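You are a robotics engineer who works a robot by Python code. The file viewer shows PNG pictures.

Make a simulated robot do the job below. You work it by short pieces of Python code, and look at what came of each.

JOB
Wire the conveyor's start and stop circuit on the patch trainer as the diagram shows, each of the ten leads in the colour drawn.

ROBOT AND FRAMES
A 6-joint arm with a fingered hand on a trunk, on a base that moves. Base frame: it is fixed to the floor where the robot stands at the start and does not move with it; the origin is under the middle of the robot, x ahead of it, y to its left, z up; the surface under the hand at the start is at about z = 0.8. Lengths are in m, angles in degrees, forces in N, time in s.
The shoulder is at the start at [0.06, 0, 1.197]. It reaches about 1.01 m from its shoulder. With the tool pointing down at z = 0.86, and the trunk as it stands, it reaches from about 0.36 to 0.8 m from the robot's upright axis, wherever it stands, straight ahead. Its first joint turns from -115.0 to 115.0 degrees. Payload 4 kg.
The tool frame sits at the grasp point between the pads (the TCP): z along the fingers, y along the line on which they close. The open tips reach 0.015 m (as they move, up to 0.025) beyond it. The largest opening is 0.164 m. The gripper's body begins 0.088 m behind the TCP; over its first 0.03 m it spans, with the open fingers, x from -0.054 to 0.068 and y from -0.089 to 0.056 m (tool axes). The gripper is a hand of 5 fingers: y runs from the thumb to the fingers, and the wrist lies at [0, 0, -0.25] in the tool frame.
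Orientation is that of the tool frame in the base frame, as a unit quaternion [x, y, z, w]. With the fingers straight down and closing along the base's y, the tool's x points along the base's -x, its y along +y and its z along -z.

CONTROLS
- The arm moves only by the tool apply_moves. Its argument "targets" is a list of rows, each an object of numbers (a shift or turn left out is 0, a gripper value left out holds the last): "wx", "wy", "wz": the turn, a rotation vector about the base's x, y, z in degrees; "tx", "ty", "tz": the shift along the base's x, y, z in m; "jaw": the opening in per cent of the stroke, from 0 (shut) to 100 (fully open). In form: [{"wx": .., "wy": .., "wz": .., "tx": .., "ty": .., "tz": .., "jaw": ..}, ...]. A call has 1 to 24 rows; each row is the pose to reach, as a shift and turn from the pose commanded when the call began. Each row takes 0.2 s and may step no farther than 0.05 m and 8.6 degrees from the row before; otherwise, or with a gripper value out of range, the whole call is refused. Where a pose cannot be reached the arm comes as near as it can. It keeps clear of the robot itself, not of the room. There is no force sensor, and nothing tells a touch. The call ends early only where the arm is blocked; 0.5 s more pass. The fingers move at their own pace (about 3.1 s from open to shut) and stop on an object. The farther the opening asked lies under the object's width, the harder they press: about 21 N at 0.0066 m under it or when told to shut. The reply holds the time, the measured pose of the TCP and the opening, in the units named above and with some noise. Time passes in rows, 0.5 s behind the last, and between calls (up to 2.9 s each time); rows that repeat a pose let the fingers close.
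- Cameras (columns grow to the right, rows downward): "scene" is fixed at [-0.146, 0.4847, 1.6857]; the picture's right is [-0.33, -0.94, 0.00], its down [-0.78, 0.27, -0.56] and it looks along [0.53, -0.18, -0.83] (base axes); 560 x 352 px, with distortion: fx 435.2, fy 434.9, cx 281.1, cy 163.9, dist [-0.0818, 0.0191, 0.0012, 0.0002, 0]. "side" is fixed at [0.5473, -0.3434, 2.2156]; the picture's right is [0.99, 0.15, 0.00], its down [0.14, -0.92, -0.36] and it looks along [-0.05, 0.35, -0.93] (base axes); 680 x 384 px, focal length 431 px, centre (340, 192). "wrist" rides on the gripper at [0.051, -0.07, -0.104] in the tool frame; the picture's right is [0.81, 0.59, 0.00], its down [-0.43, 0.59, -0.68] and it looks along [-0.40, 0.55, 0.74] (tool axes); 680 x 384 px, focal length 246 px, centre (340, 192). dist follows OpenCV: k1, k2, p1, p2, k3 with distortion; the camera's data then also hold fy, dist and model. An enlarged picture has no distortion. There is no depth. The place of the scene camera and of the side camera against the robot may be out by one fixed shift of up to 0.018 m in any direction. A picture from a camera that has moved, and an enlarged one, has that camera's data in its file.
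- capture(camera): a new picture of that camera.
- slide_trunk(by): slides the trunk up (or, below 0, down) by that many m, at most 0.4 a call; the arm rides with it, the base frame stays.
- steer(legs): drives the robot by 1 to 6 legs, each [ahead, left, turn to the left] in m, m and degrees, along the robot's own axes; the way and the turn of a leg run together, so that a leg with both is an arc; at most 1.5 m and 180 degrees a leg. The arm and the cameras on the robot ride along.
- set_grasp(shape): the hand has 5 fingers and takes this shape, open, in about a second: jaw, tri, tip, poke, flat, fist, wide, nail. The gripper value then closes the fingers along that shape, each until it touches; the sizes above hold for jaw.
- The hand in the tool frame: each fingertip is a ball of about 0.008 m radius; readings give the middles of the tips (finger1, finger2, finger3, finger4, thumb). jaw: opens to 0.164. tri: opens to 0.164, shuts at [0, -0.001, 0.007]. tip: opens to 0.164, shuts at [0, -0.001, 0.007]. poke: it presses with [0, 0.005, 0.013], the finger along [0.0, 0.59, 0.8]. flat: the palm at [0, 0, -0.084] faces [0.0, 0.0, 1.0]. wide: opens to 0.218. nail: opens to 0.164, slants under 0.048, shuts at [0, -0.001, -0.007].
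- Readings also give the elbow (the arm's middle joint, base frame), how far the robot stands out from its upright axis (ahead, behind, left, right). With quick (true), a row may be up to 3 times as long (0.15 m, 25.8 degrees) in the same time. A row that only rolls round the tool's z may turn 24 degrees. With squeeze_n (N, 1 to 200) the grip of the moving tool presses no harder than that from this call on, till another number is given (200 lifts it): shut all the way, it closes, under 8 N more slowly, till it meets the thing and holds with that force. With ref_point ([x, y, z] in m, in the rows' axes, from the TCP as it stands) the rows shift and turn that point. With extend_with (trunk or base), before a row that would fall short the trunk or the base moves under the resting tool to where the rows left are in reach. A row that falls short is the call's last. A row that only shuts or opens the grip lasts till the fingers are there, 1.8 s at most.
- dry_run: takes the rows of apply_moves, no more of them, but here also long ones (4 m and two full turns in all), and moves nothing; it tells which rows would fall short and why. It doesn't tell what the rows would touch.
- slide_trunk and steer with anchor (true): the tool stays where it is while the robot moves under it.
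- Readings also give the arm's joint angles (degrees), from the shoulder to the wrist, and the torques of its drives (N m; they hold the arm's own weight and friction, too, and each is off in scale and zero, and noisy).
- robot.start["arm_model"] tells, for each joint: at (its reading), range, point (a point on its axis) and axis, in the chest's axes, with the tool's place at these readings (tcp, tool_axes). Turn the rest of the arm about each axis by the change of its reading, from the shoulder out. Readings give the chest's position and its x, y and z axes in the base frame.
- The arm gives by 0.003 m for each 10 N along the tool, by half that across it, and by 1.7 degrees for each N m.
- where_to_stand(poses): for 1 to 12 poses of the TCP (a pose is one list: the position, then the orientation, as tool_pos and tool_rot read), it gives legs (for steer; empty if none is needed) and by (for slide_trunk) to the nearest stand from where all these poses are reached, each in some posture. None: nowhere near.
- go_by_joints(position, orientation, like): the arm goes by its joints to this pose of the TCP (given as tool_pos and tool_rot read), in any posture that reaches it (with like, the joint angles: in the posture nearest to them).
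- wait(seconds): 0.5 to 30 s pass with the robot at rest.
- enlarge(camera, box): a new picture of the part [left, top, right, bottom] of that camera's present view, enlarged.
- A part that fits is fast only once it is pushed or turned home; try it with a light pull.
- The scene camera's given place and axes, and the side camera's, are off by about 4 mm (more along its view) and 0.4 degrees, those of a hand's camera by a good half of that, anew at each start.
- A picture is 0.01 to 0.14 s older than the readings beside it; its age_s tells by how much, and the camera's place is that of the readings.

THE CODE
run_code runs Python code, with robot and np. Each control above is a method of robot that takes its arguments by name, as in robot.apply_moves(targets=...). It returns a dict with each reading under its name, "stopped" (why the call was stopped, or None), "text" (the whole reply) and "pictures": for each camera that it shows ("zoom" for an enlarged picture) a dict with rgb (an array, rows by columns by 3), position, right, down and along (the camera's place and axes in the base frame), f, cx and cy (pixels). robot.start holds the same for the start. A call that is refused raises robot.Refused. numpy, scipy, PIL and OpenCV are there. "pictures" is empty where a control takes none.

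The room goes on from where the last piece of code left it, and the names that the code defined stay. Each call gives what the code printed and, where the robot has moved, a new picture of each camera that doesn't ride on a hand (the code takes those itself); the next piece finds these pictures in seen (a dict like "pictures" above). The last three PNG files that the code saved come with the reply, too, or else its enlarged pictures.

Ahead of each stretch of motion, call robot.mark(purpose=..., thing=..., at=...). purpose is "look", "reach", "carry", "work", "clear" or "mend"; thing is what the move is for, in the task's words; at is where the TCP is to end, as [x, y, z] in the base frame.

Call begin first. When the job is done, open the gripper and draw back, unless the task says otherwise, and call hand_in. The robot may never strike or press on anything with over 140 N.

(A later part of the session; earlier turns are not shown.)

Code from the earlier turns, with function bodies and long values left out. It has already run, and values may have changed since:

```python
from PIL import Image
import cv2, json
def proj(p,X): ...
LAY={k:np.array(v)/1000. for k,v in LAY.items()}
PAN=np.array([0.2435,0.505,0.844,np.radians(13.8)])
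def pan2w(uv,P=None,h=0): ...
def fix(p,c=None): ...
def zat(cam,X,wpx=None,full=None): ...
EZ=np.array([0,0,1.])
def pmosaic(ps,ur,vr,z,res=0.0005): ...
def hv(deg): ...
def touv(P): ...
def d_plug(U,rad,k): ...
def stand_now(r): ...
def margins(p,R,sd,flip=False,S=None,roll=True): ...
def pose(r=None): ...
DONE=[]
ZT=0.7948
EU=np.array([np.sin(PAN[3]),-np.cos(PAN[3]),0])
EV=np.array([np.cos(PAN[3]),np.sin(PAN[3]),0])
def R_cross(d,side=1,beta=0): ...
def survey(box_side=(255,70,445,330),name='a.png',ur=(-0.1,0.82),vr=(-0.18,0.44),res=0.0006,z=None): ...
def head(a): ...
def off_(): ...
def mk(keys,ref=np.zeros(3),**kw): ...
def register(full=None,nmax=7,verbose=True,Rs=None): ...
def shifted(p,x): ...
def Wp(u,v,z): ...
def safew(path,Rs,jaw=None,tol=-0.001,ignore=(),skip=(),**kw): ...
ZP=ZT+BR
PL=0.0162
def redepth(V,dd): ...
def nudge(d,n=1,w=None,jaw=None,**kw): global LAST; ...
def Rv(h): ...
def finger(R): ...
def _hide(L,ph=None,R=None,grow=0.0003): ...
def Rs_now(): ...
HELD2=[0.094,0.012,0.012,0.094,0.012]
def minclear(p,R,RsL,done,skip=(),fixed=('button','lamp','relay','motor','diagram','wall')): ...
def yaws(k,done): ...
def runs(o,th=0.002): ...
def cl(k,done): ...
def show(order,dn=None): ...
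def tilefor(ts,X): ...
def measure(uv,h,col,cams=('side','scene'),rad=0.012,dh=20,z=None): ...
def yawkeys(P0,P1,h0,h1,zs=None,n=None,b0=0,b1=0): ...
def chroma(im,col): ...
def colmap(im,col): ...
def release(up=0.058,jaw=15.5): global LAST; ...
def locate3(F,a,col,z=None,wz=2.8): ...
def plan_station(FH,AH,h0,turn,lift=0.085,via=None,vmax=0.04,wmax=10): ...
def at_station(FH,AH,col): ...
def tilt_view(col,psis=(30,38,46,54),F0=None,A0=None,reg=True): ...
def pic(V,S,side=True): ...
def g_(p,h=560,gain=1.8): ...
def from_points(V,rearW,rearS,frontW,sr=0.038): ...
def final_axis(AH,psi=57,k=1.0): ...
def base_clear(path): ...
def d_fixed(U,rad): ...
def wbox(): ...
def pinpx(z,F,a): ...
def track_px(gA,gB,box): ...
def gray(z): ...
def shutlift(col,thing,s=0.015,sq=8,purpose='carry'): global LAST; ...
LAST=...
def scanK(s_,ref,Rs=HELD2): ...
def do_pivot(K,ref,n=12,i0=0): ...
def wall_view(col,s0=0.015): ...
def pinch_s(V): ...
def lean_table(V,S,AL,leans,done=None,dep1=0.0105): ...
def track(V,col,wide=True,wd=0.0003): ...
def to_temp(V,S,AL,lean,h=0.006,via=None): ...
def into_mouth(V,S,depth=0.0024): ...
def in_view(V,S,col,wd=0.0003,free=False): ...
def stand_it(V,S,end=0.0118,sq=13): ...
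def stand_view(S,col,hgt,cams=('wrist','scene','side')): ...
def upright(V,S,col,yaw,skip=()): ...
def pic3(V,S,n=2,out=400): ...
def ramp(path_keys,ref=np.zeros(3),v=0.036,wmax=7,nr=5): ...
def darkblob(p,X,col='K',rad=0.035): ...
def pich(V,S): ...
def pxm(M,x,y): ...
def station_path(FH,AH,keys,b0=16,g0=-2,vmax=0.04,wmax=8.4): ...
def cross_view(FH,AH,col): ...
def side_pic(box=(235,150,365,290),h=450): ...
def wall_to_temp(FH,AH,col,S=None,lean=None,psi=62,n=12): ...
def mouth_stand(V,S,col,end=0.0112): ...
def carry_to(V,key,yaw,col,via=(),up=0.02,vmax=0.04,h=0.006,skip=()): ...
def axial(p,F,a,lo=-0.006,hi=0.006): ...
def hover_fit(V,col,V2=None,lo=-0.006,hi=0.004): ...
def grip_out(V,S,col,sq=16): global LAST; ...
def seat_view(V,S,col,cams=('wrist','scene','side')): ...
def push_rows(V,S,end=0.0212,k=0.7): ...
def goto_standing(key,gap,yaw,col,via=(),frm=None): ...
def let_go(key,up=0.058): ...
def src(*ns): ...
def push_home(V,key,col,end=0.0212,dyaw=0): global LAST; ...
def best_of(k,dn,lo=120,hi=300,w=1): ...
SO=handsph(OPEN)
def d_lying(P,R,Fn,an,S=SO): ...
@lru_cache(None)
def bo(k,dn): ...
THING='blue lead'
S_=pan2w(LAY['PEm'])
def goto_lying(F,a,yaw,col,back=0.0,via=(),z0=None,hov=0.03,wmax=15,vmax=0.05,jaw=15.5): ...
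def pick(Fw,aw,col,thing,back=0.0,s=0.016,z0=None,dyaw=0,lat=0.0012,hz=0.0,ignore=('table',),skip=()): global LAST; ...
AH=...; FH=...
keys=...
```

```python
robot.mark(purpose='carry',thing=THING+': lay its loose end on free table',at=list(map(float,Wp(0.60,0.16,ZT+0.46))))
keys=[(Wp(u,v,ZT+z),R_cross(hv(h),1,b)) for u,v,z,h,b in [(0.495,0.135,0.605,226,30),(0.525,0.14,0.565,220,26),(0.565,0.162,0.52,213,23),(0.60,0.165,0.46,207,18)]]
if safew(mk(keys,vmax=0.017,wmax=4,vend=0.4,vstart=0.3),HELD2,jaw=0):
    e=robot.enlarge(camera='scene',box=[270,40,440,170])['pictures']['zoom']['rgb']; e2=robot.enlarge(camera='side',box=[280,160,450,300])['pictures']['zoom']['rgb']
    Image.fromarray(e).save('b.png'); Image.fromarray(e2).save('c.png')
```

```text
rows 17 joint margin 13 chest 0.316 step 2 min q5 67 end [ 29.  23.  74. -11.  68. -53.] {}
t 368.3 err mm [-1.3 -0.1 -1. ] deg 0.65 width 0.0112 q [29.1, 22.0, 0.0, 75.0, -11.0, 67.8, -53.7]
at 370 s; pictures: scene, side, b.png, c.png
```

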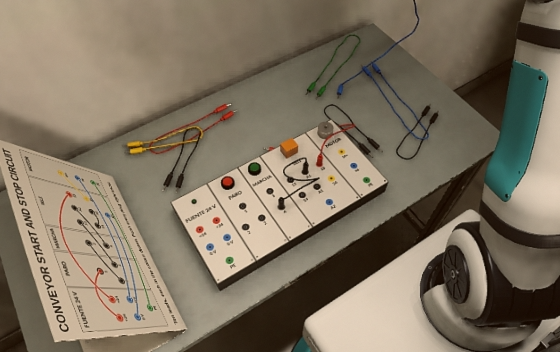

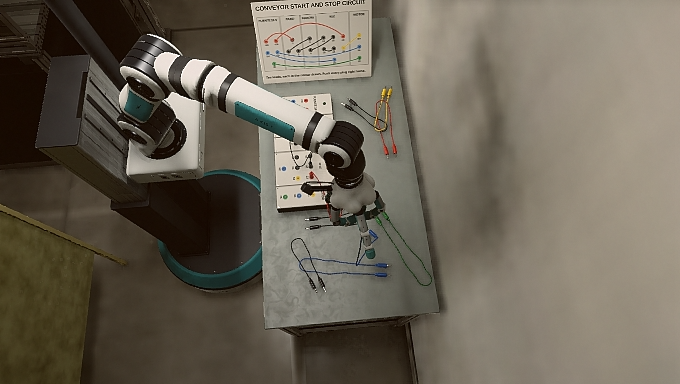

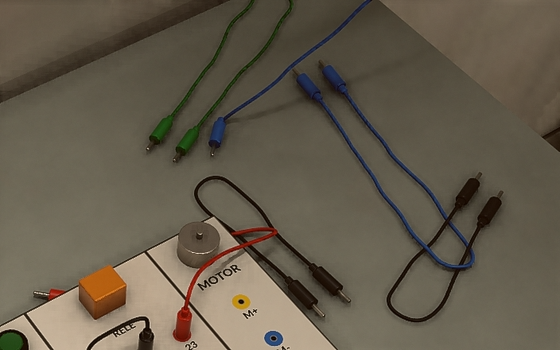

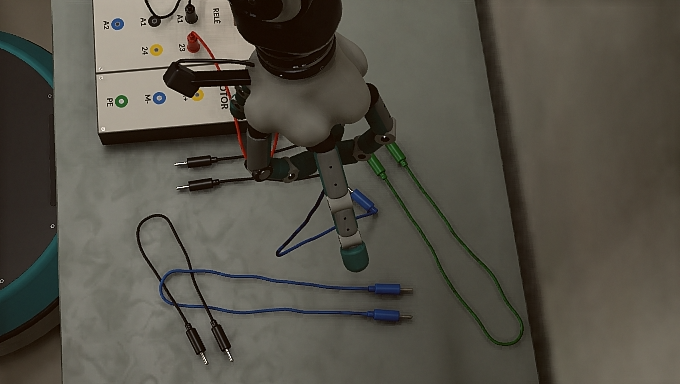

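```python
F2,a2,im=measure((0.515,0.235),218,'B',rad=0.03,dh=30); Image.fromarray(im).save('a.png')
LY={'G1':((0.446,0.282),-153),'G2':((0.460,0.255),-153),'Bb1':((0.634,0.272),84),'Bb2':((0.665,0.267),81),'Kb1':((0.451,0.028),-88),'Kb2':((0.482,0.028),-89),'Kc1':((0.685,0.058),20),'Kc2':((0.686,0.029),20),
    'Ra1':((0.228,0.357),3),'Ra2':((0.229,0.326),8),'Ka1':((-0.013,0.214),-138),'Ka2':((0.010,0.194),-131),'Y1':((-0.046,0.377),157),'Y2':((-0.047,0.354),160)}
def room(F,a,dyaws=(-10,0,10),skip=(),z0=None,s=0.016):
    z0=ZT if z0 is None else z0
    for dy in dyaws:
        Rp=Rv(head(a)+dy); P0=F-s*a+0.0012*Rp[:,1]; P0[2]=z0
        U=touv(SO[:,:3]@Rp.T+P0); o={k:v.min() for k,v in d_fixed(U,SO[:,3]).items() if k!='table'}
        for k in DONE: o[k]=d_plug(U,SO[:,3],k).min()
        for k,(uv,h) in LY.items():
            if k not in skip: o[k]=d_lying(P0,Rp,Wp(uv[0],uv[1],ZP),hv(h))
        m=margins(P0-off_(),Rp,stand_now(LAST),False)
        print(dy,{k:round(float(v)*1000) for k,v in o.items() if v<0.02},'q',None if m[0] is None else np.round(m[0]),round(m[1]),'spare tips',np.round(touv(np.array([[0.111,-0.036,0],[-0.111,-0.036,0]])@Rp.T+P0)[:,:2],3).tolist())
room(F2,a2)
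```

```text
plug [0.5097 0.2274] heading -138 (71, 77) [0.94, 0.96] 2
-10 {'G2': -2, 'Bb1': -11, 'Bb2': 14} q [ 23.  68.  64.   0.  48. -56.] 33 spare tips [[0.446, 0.15], [0.634, 0.268]]
0 {'G2': 3, 'Bb1': 1} q [ 23.  68.  64.   0.  48. -66.] 33 spare tips [[0.463, 0.138], [0.627, 0.287]]
10 {'G2': 8} q [ 23.  68.  64.   0.  48. -76.] 33 spare tips [[0.481, 0.129], [0.617, 0.305]]
at 374 s; pictures: a.png
```

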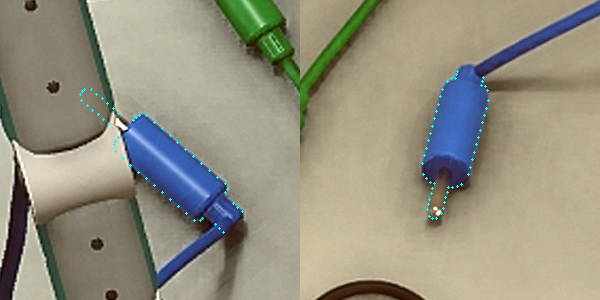

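```python
path,K,ref=station_path(FH,AH,[(0.61,0.11,ZT+0.36,200,13),(0.60,0.045,ZT+0.25,193,10),(0.565,-0.015,ZT+0.155,186,9),(0.515,-0.06,0.89,182,10)])
if safew(path,HELD2,jaw=0,squeeze_n=8):
    FH,AH,im,x=at_station(FH,AH,'B'); Image.fromarray(im).save('a.png')
```

```text
rows 16 joint margin 9 chest 0.110 step 38 min q5 12 end [ 24.  33. 138. -87.  14.  62.] {'panel': 6, 'table': 3}
t 377.9 err mm [0.5 0.9 1.1] deg 0.51 width 0.0113 q [24.3, 31.5, 0.0, 138.5, -84.7, 13.3, 59.5]
front [14.5 -1.2 -5.5] axis [ 0.999 -0.025 -0.039] psi -2 (41, 43) ['T s=13.9 d=12.6', 'f2 s=6.3 d=11.6', 'f3 s=22.4 d=11.9'] off chord 3.2 | tip [ 0.4209 -0.0701] -3.4 over panel tilt 76.5
no sockets seen
tip [ 0.4209 -0.0701] 3.4 under the top
at 378 s; pictures: scene, side, a.png
```

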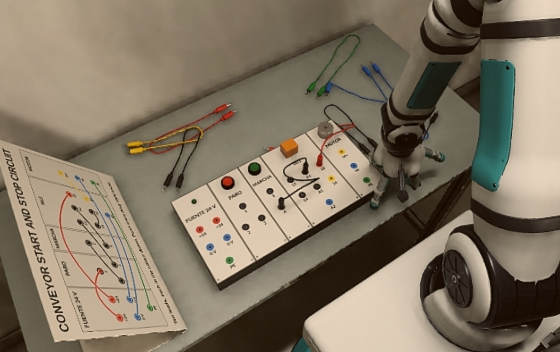

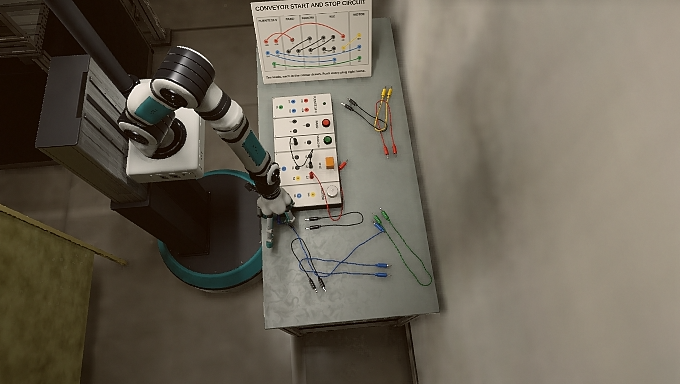

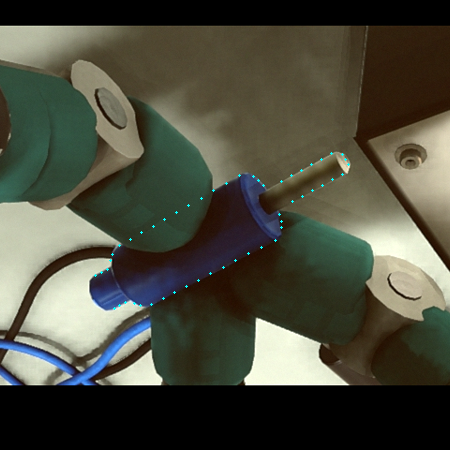

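```python
V=wall_to_temp(FH,AH,'B')
```

```text
rows 9 joint margin 9 chest 0.112 step 11 min q5 11 end [ 27.  29. 137. -26.  12.  -2.] {'panel': 2, 'table': 3}
t 380.1 err mm [-2.2 -0.2 -0.7] deg 0.49 width 0.0099 q [26.8, 28.5, 0.0, 136.8, -25.2, 12.7, -2.5]
wrist tied to ['PEm', '24'] shift [-1.4 -0.6 -0.2] [ 0.04 -0.   -0.06] rms 0.3
front [7.5 0.6 7. ] axis [0.705 0.116 0.7  ] psi 44 (20, 21) ['T s=17.3 d=12.6', 'f2 s=10.4 d=14.1', 'f3 s=19.3 d=13.7'] off chord 2.5 | tip [ 0.416  -0.0668] -9.0 over panel tilt 39.4
195.8686769653523 tool x -159 tilt 17 jm 4 {'panel': 6, 'table': 7}
rows 9 joint margin 2 chest 0.102 step 23 min q5 13 end [  2.  28. 144. -95.  27.  70.] {'panel': 10, 'table': 22}
t 383.0 err mm [ 1.  -0.4 -1.1] deg 0.28 width 0.0077 q [2.8, 27.5, 0.0, 144.7, -94.5, 27.0, 69.4]
wrist tied to ['PEm', '14', '13'] shift [-1.1  0.9 -0.3] [ 0.03  0.01 -0.  ] rms 0.1
front [7.4 0.6 7.5] axis [0.72  0.123 0.683] psi 43 (31, 32) ['T s=16.7 d=12.3', 'f2 s=11.8 d=14.4', 'f3 s=19.5 d=13.7'] off chord 2.6 | tip [ 0.3718 -0.0529] 4.9 over panel tilt 18.6
at 383 s; pictures: scene, side, a.png
```

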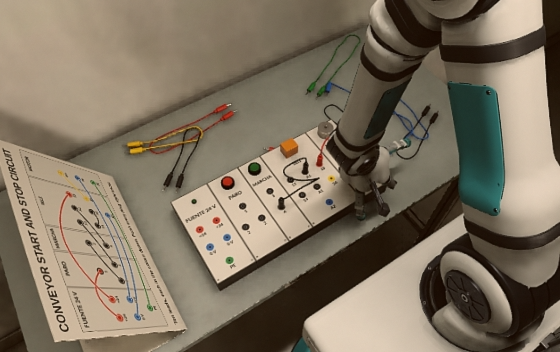

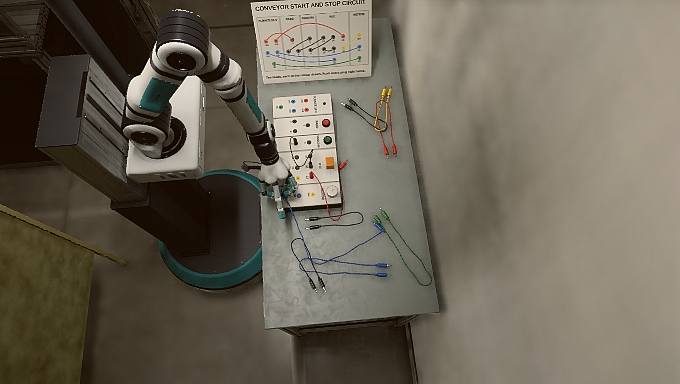

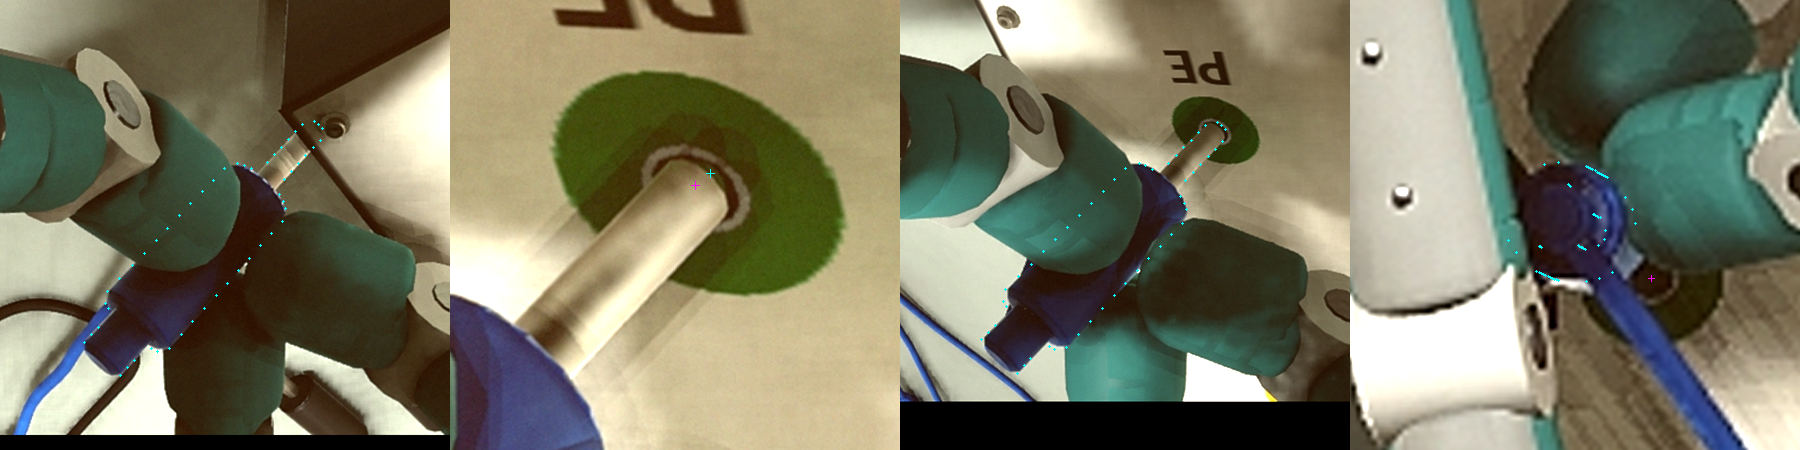

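```python
V,im=mouth_stand(V,S_,'B')
```

```text
t 384.1 width 0.0079 
wrist tied to ['A2', 'PEm', 'A1l', '13'] shift [-0.8  0.8  0.2] [ 0.04 -0.02 -0.02] rms 0.4
front [7.9 1.2 7.6] axis [0.754 0.137 0.642] psi 40 (28, 29) ['T s=17.1 d=12.8', 'f2 s=11.8 d=14.4', 'f3 s=19.8 d=13.5'] off chord 3.2 | tip [ 0.3757 -0.0471] -1.4 over panel tilt 21.7
look first
at 384 s; pictures: scene, side, a.png
```

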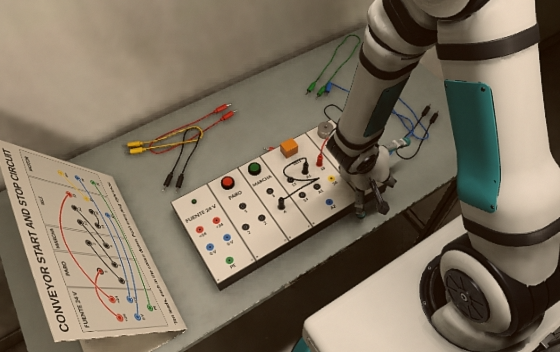

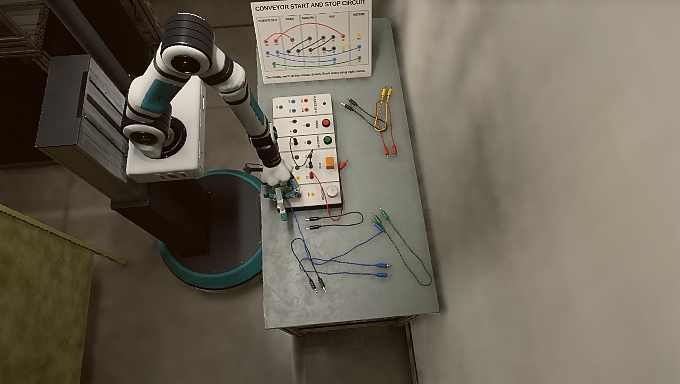

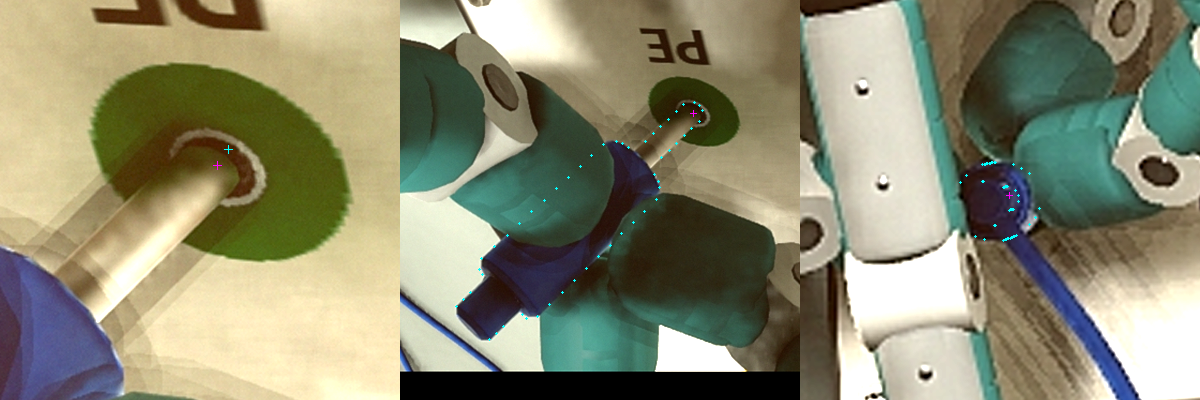

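```python
stand_it(V,S_,0.0112); V=in_view(V,S_,'B'); Image.fromarray(pic3(V,S_)).save('a.png'); print(LAST['joint torques'])
```

```text
t 386.2 width 0.0071 
wrist tied to ['14', 'M+', '13'] shift [ 0.5  1.  -0.4] [ 0.09  0.04 -0.01] rms 0.2
front [ 2.7 -0.5 11.4] axis [0.444 0.036 0.895] psi 64 (17, 19) ['T s=17.9 d=12.7', 'f2 s=17.8 d=13.6', 'f3 s=20.4 d=13.2'] off chord 2.1 | tip [ 0.3763 -0.0469] -10.8 over panel tilt 2.3
[-0.61, -13.97, -0.81, -0.91, -0.21, -0.39, 0.13]
at 386 s; pictures: scene, side, a.png
```

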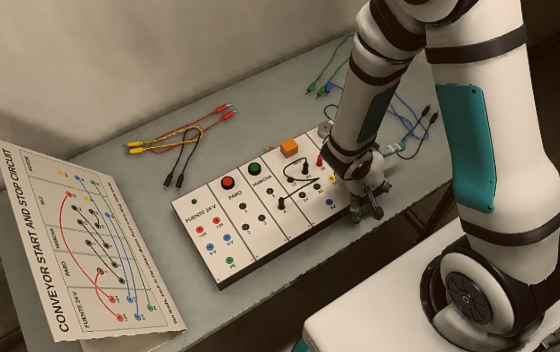

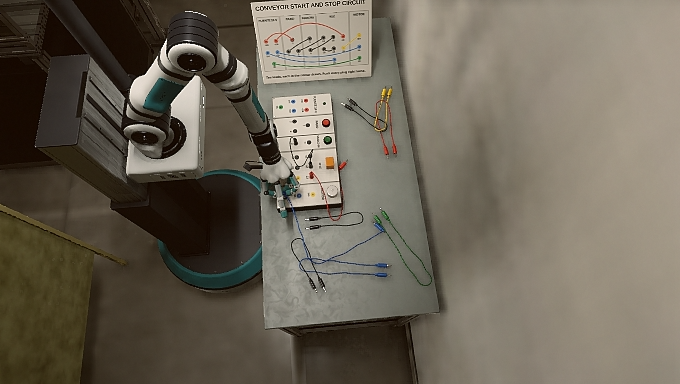

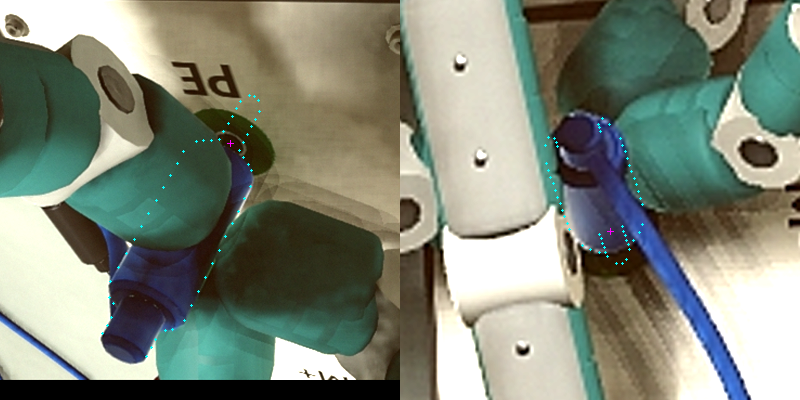

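```python
V=upright(V,S_,'B',186); im=pic3(V,S_); Image.fromarray(im).save('a.png')
dep=PAN[2]-(V['F']+PL*V['a'])[2]; print('depth',dep)
if V['q'][0]>=15 and dep>0.007 and V['a'][2]<-0.995:
    V=grip_out(V,S_,'B'); Image.fromarray(np.hstack([im,pic3(V,S_)])).save('a.png')
show(['A2']); e=robot.enlarge(camera='side',box=[265,120,355,215])['pictures']['zoom']['rgb']; Image.fromarray(e).save('b.png')
```

```text
rows 9 joint margin 4 chest 0.114 step 26 min q5 13 end [ 21.  27. 135.   0.  17. -27.] {'panel': 5, 'table': 11}
t 388.5 err mm [ 1.5 -0.7  1.2] deg 0.36 width 0.0243 q [21.1, 26.5, 0.0, 135.8, 1.0, 17.5, -28.3]
wrist tied to ['24', 'M+'] shift [-1.6 -0.2 -1.4] [ 0.01  0.05 -0.03] rms 0.1
front [ 1.  -0.6 19.2] axis [ 0.008 -0.008  1.   ] psi 89 (26, 26) ['T s=25.6 d=20.0', 'f2 s=27.2 d=19.6', 'f3 s=26.8 d=21.3'] off chord -6.9 | tip [ 0.3759 -0.0471] -10.8 over panel tilt 0.6
depth 0.010806802908064572
centre [-0.7  0.7  0. ]
shut 390.2 0.0065
t 391.5 width 0.0064 
wrist tied to ['PEm', '24'] shift [-0.7  0.3 -0. ] [-0.    0.01  0.02] rms 0.1
front [ 0.5  0.2 16.7] axis [0.011 0.003 1.   ] psi 89 ((23, 23), 'axial 0.2 3.7') ['T s=23.5 d=12.3', 'f2 s=24.7 d=11.6', 'f3 s=24.0 d=13.5'] off chord -3.7 | tip [ 0.3743 -0.0472] 10.5 over panel tilt 0.8
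A2 3-36(29@21) 60-60(2@60) 84-123(32@105) 147-252(34@174) 276-276(2@276) 300-339(32@321)
at 391 s; pictures: scene, side, a.png, b.png
```

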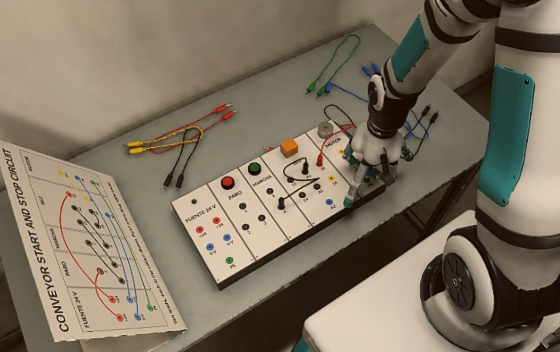

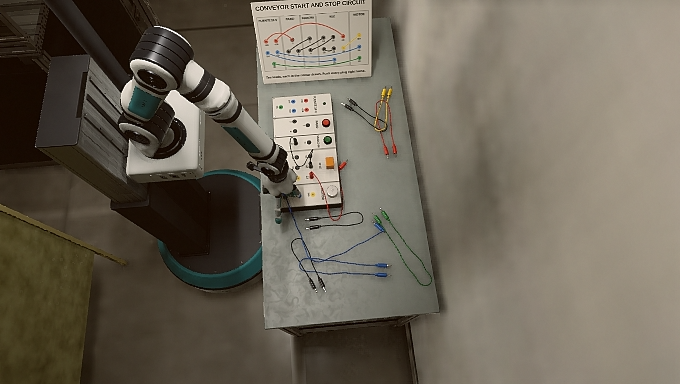

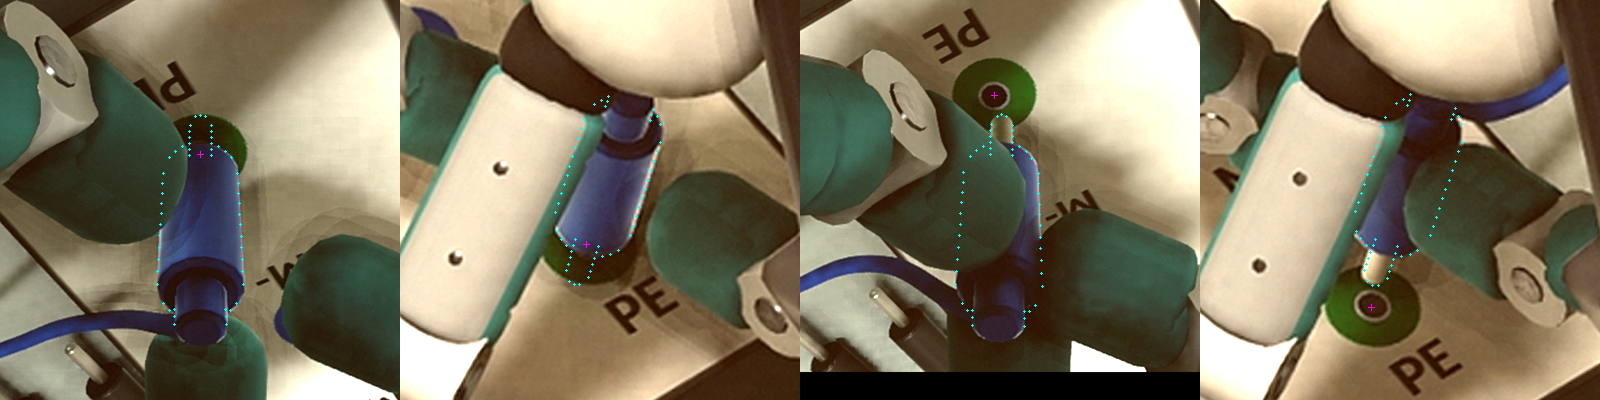

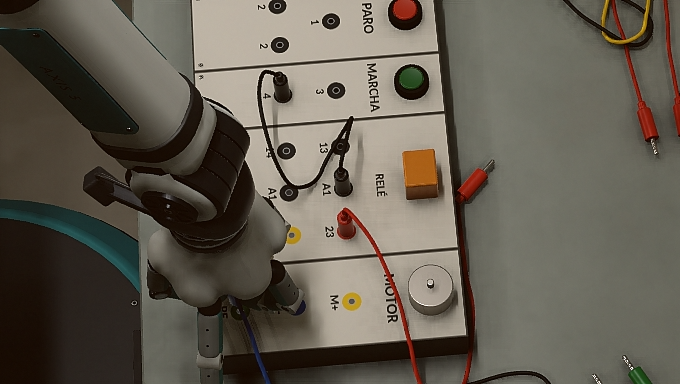

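```python
V=carry_to(V,'A2',180,'B',up=0.006,vmax=0.03)
```

```text
rows 7 joint margin 7 chest 0.114 step 6 min q5 17 end [  3.  23. 140.   0.  17.  -4.] {'panel': 26}
t 393.2 err mm [0.2 0.8 0.9] deg 0.33 width 0.0064 q [3.7, 22.1, 0.0, 140.2, 0.3, 17.7, -4.3]
wrist tied to ['A2', '14', 'M-', '1', 'M+'] shift [-1.8 -0.8  0.3] [-0.03 -0.03 -0.05] rms 0.3
front [ 0.1  0.  17.1] axis [0.009 0.003 1.   ] psi 89 ((21, 21), 'axial 0.4 2.1') ['T s=23.9 d=12.2', 'f2 s=25.1 d=11.9', 'f3 s=24.4 d=13.4'] off chord -3.3 | tip [ 0.2705 -0.0483] 4.7 over panel tilt 0.6
tip off the hole [-0.1 -1.2  4.7]
at 393 s; pictures: scene, side, a.png
```

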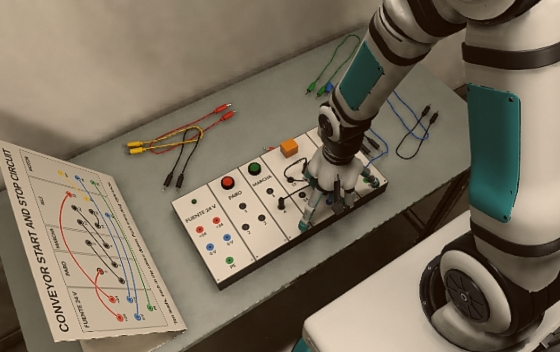

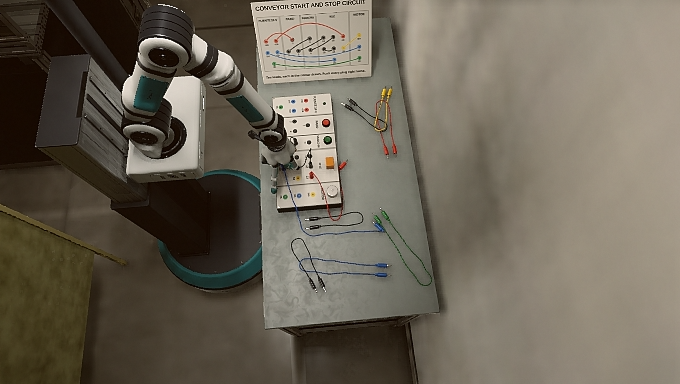

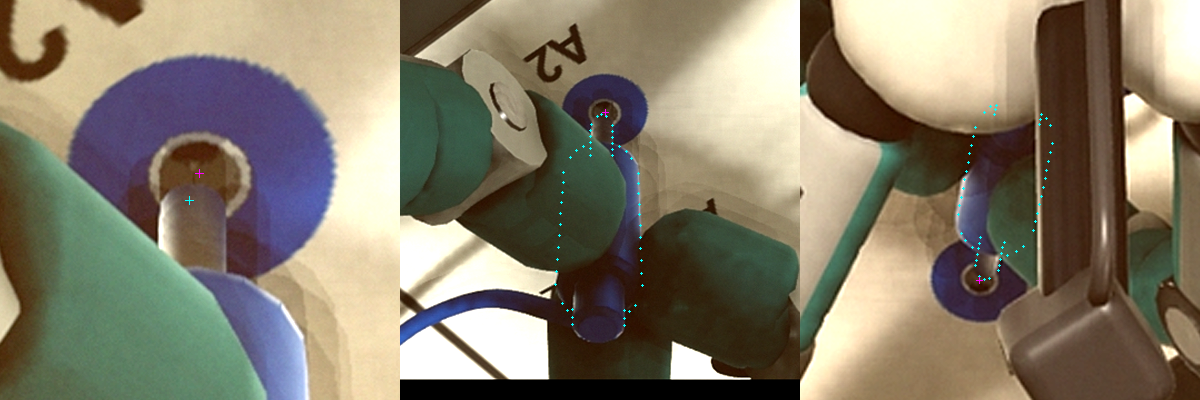

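```python
V=push_home(V,'A2','B')
if V['gap']<0.0006:
    let_go('A2'); ts=survey(name='b.png',ur=(0.15,0.8),vr=(-0.15,0.43))
```

```text
t 395.1 width 0.0073 
wrist tied to ['14', '2r', 'M-', 'M+'] shift [-0.5  0.1  0.2] [ 0.08  0.01 -0.06] rms 0.1
front [-0.5 -0.3 16. ] axis [-0.026 -0.005  1.   ] psi 88 (17, 17) ['T s=23.8 d=10.6', 'f2 s=24.4 d=11.9', 'f3 s=23.2 d=13.7'] off chord -3.0 | tip [ 0.2708 -0.0471] -15.3 over panel tilt 1.4
gap under the body 0.9 mm, hand over panel 16.9
[-0.76, -12.19, -0.98, -2.29, 0.05, -0.97, 0.11]
at 395 s; pictures: scene, side, a.png
```

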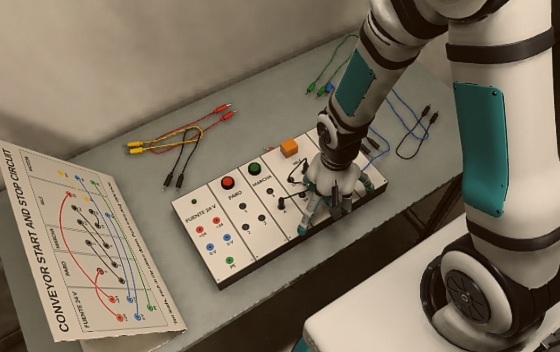

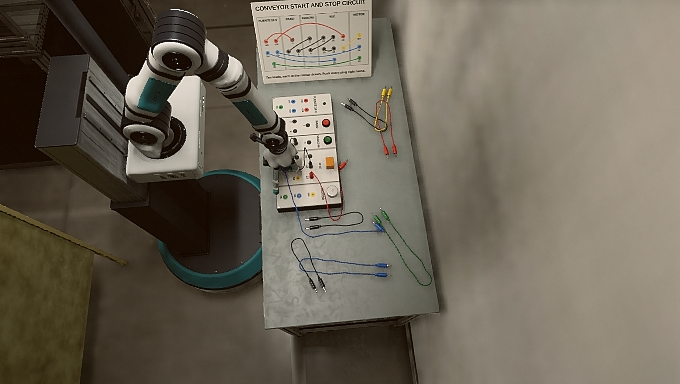

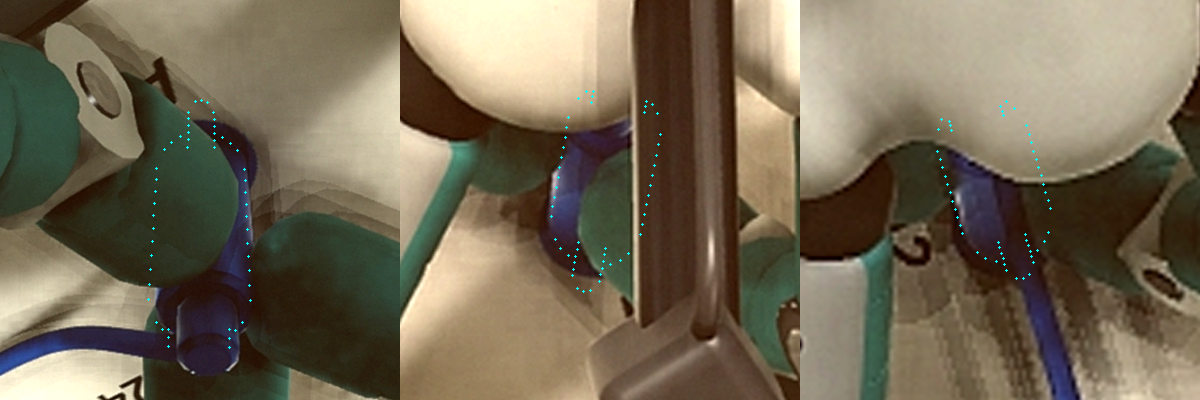

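```python
S=pan2w(LAY['A2'])
def foot(S,cams=('wrist','scene'),gap=0.0,half=0.013,x=None,out=520):
    ims=[]
    for c in cams:
        if c=='wrist':
            p=zat('wrist',S+0.004*EZ,110); p=shifted(p,register(verbose=False)[0] if x is None else x)
        else: p=fix(zat(c,S+0.004*EZ))
        X=S+0.004*EZ; uv=proj(p,X); r=half*p['f']/((X-p['position'])@p['along']); k=out/(2*r)
        M=np.array([[k,0,out/2-k*uv[0]],[0,k,out/2-k*uv[1]]]); im=cv2.warpAffine(p['rgb'],M,(out,out),flags=cv2.INTER_CUBIC)
        im=(255*np.clip(im/255.*1.6,0,1)**0.7).astype(np.uint8)
        for rad,z,colr,n in ((0.0065,gap,(0,255,255),40),(0.008,0,(255,255,0),30)):
            for t in np.linspace(0,2*np.pi,n,endpoint=False):
                q=proj(p,S+z*EZ+rad*(np.cos(t)*EU+np.sin(t)*EV)); q=M@np.r_[q,1]; cv2.circle(im,(int(round(q[0])),int(round(q[1]))),1,colr,-1)
        ims.append(im)
    return np.hstack(ims)
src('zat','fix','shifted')
Image.fromarray(foot(S)).save('a.png')
```

```text
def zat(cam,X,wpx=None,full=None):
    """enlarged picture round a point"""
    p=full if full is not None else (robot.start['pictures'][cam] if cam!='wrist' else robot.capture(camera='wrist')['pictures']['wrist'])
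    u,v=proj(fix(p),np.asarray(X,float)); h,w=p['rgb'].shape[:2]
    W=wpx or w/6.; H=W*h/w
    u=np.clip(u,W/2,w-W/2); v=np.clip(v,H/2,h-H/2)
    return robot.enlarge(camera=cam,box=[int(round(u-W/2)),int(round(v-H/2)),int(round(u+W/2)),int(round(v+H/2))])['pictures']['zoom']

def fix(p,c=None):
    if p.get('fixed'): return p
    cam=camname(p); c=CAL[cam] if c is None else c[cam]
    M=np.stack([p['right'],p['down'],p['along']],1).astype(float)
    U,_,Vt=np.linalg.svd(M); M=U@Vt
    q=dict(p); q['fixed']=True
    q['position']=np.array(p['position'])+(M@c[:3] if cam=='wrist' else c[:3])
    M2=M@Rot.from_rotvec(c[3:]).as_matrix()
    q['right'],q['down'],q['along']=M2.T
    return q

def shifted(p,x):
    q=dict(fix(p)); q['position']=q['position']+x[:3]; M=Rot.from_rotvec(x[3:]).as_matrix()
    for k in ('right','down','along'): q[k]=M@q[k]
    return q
at 395 s; pictures: a.png
```

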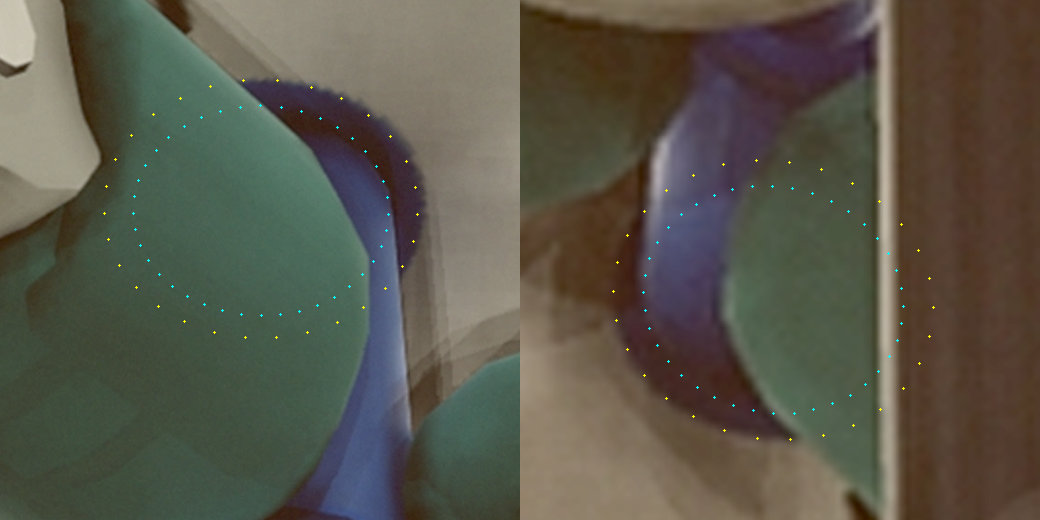

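```python
im0=foot(S)
nudge(-0.0025*EZ+0.0006*EU,1,jaw=0,squeeze_n=21)
V=seat_view(V,S,'B'); print(LAST['joint torques']); Image.fromarray(np.vstack([im0,foot(S)])).save('a.png')
```

```text
t 395.8 width 0.0084 
wrist tied to ['14', '2r', 'M-', 'M+'] shift [-1.7 -0.7  0.4] [-0.04 -0.02 -0.03] rms 0.1
front [-0.5 -0.6 15.6] axis [-0.018 -0.007  1.   ] psi 89 (16, 16) ['T s=23.4 d=10.4', 'f2 s=23.9 d=12.2', 'f3 s=23.3 d=13.6'] off chord -2.6 | tip [ 0.2707 -0.0471] -15.4 over panel tilt 1.0
gap under the body 0.8 mm, hand over panel 16.4
[0.52, -10.14, -1.05, -1.26, 0.04, -0.83, 0.07]
at 396 s; pictures: scene, side, a.png
```

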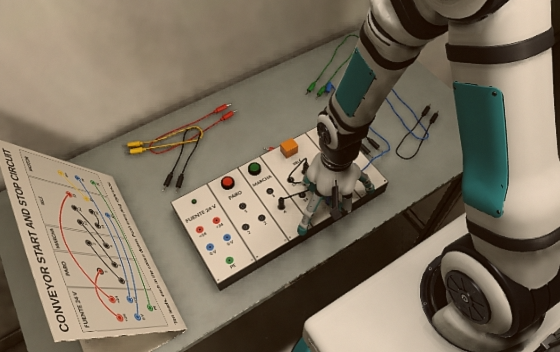

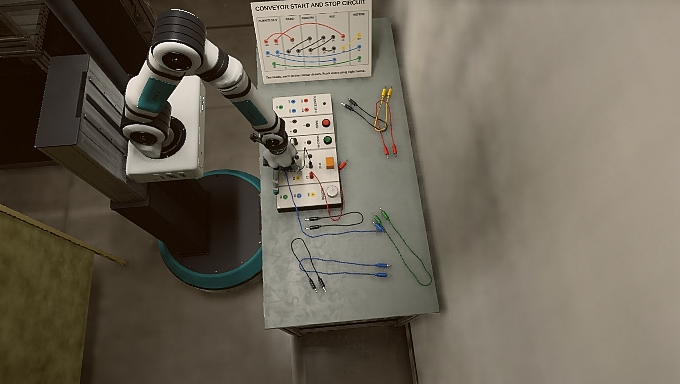

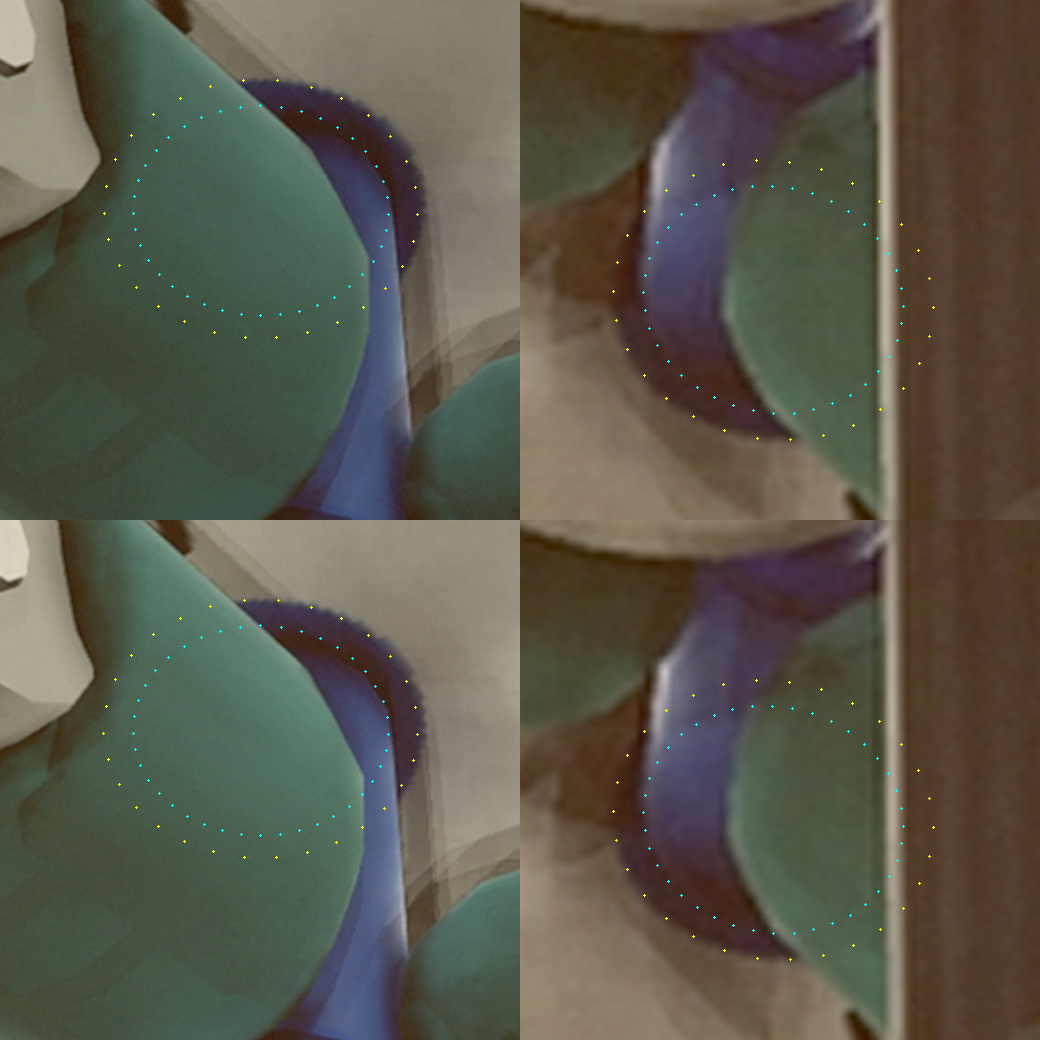

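```python
def release(up=0.058,jaw=15.5,relief=0.003):
    global LAST
    rows=[dict(tz=relief*0.6,jaw=jaw),dict(tz=relief,jaw=jaw),dict(tz=relief+0.002,jaw=jaw),dict(tz=0.014,jaw=jaw),dict(tz=0.034,jaw=jaw),dict(tz=up,jaw=jaw)]
    LAST=robot.apply_moves(targets=rows,squeeze_n=3); print('t',LAST['clock'],'width',LAST['gripper_width'])
let_go('A2',0.062); ts=survey(name='b.png',ur=(0.15,0.8),vr=(-0.15,0.43)); Image.fromarray(foot(S)).save('a.png')
```

```text
t 397.5 width 0.0255
at 397 s; pictures: scene, side, b.png, a.png
```

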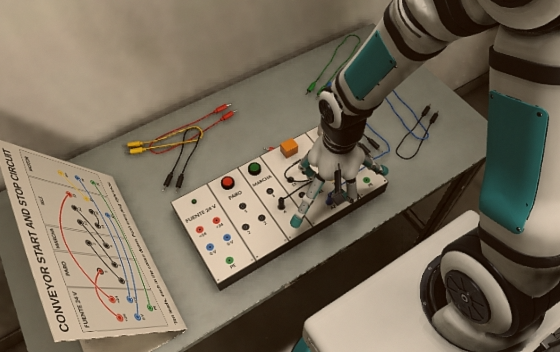

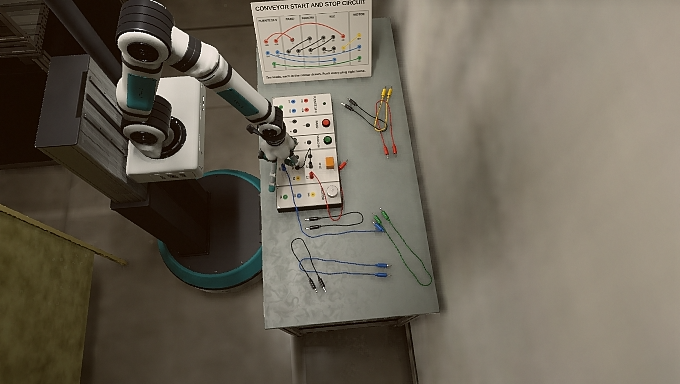

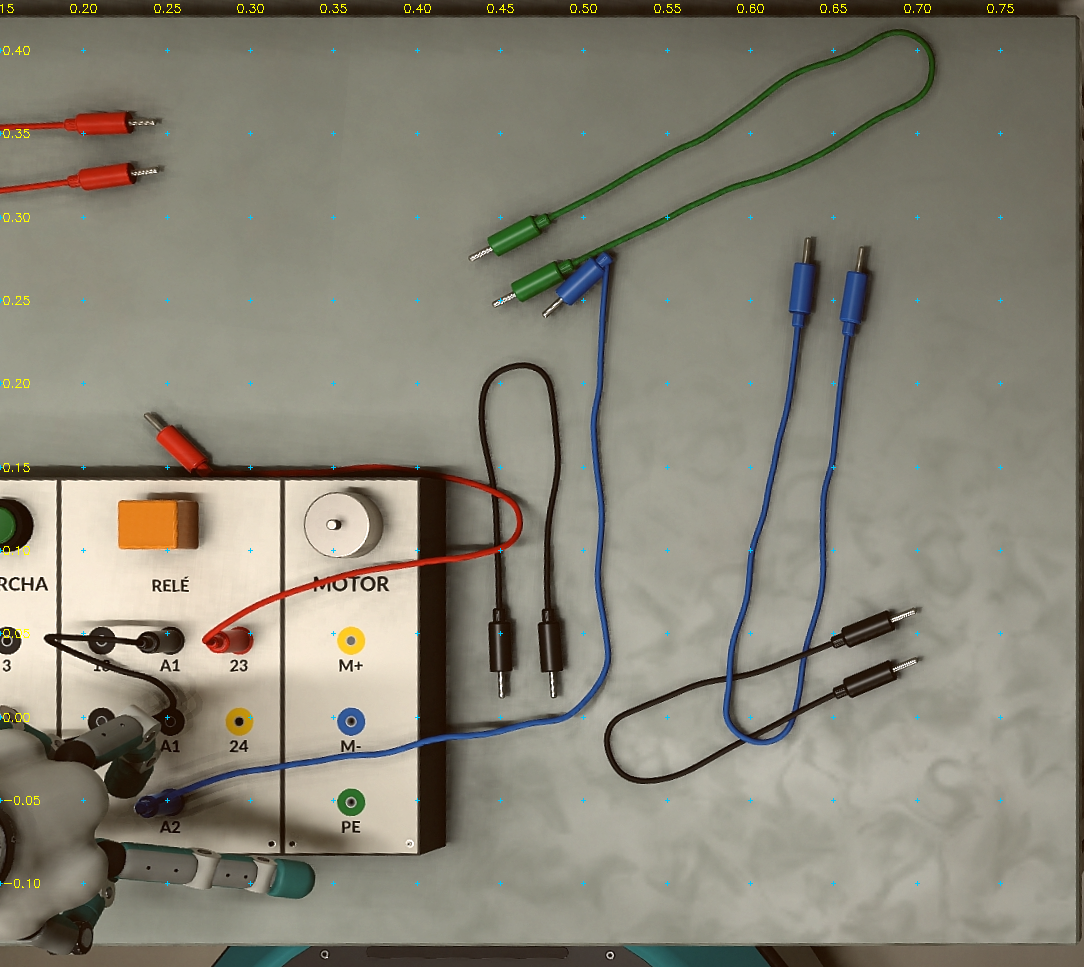

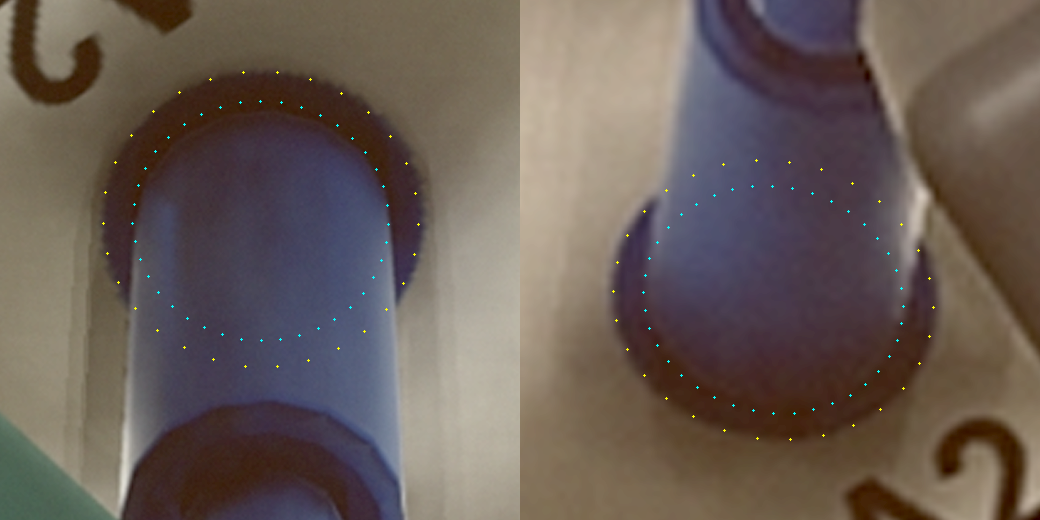

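```python
def tipsH():
    p,R=pose(); return {k:R.T@(np.array(LAST[k])-p) for k in ('finger1','finger2','finger3','finger4','thumb')} if 'finger1' in LAST else None
print([k for k in LAST if k not in ('text','pictures')]); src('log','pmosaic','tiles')
X=Wp(0.51,0.24,ZT+0.003)
ps=[fix(zat(c,X)) for c in ('side','scene')]
Image.fromarray(np.hstack([pmosaic([p],(0.45,0.57),(0.18,0.30),ZT+0.003,0.0002) for p in ps])).save('a.png')
```

```text
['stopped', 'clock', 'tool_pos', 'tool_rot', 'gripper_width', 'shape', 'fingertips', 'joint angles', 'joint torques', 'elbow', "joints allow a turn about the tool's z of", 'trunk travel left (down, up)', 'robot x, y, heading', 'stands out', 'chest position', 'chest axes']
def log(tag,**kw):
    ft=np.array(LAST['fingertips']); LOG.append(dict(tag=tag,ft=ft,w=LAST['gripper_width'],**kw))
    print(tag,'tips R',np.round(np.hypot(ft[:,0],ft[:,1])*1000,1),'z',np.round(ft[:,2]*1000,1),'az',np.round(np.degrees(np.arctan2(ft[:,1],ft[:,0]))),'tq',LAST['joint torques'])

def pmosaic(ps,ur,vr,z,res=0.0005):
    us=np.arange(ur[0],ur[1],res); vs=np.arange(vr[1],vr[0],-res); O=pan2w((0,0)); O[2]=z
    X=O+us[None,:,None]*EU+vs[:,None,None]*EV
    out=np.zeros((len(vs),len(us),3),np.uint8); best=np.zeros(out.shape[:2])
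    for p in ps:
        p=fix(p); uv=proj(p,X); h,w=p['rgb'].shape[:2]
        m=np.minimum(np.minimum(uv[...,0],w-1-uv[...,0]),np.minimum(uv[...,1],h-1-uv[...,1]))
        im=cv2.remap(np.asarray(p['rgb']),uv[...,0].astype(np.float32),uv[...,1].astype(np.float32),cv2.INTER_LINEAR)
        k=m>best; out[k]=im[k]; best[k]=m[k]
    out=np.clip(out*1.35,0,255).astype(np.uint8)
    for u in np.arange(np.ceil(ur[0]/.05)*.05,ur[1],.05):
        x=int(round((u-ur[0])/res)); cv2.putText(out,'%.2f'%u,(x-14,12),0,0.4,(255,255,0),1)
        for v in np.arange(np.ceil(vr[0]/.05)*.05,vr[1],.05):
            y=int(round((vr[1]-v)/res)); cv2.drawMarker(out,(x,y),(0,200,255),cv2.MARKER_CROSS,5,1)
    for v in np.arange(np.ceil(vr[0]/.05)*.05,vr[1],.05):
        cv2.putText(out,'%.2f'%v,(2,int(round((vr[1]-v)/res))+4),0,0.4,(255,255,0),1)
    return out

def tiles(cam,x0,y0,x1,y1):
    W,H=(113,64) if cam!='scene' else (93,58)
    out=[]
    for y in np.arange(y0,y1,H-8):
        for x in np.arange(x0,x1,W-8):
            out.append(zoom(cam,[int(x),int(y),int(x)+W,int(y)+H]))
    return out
at 397 s; pictures: a.png
```

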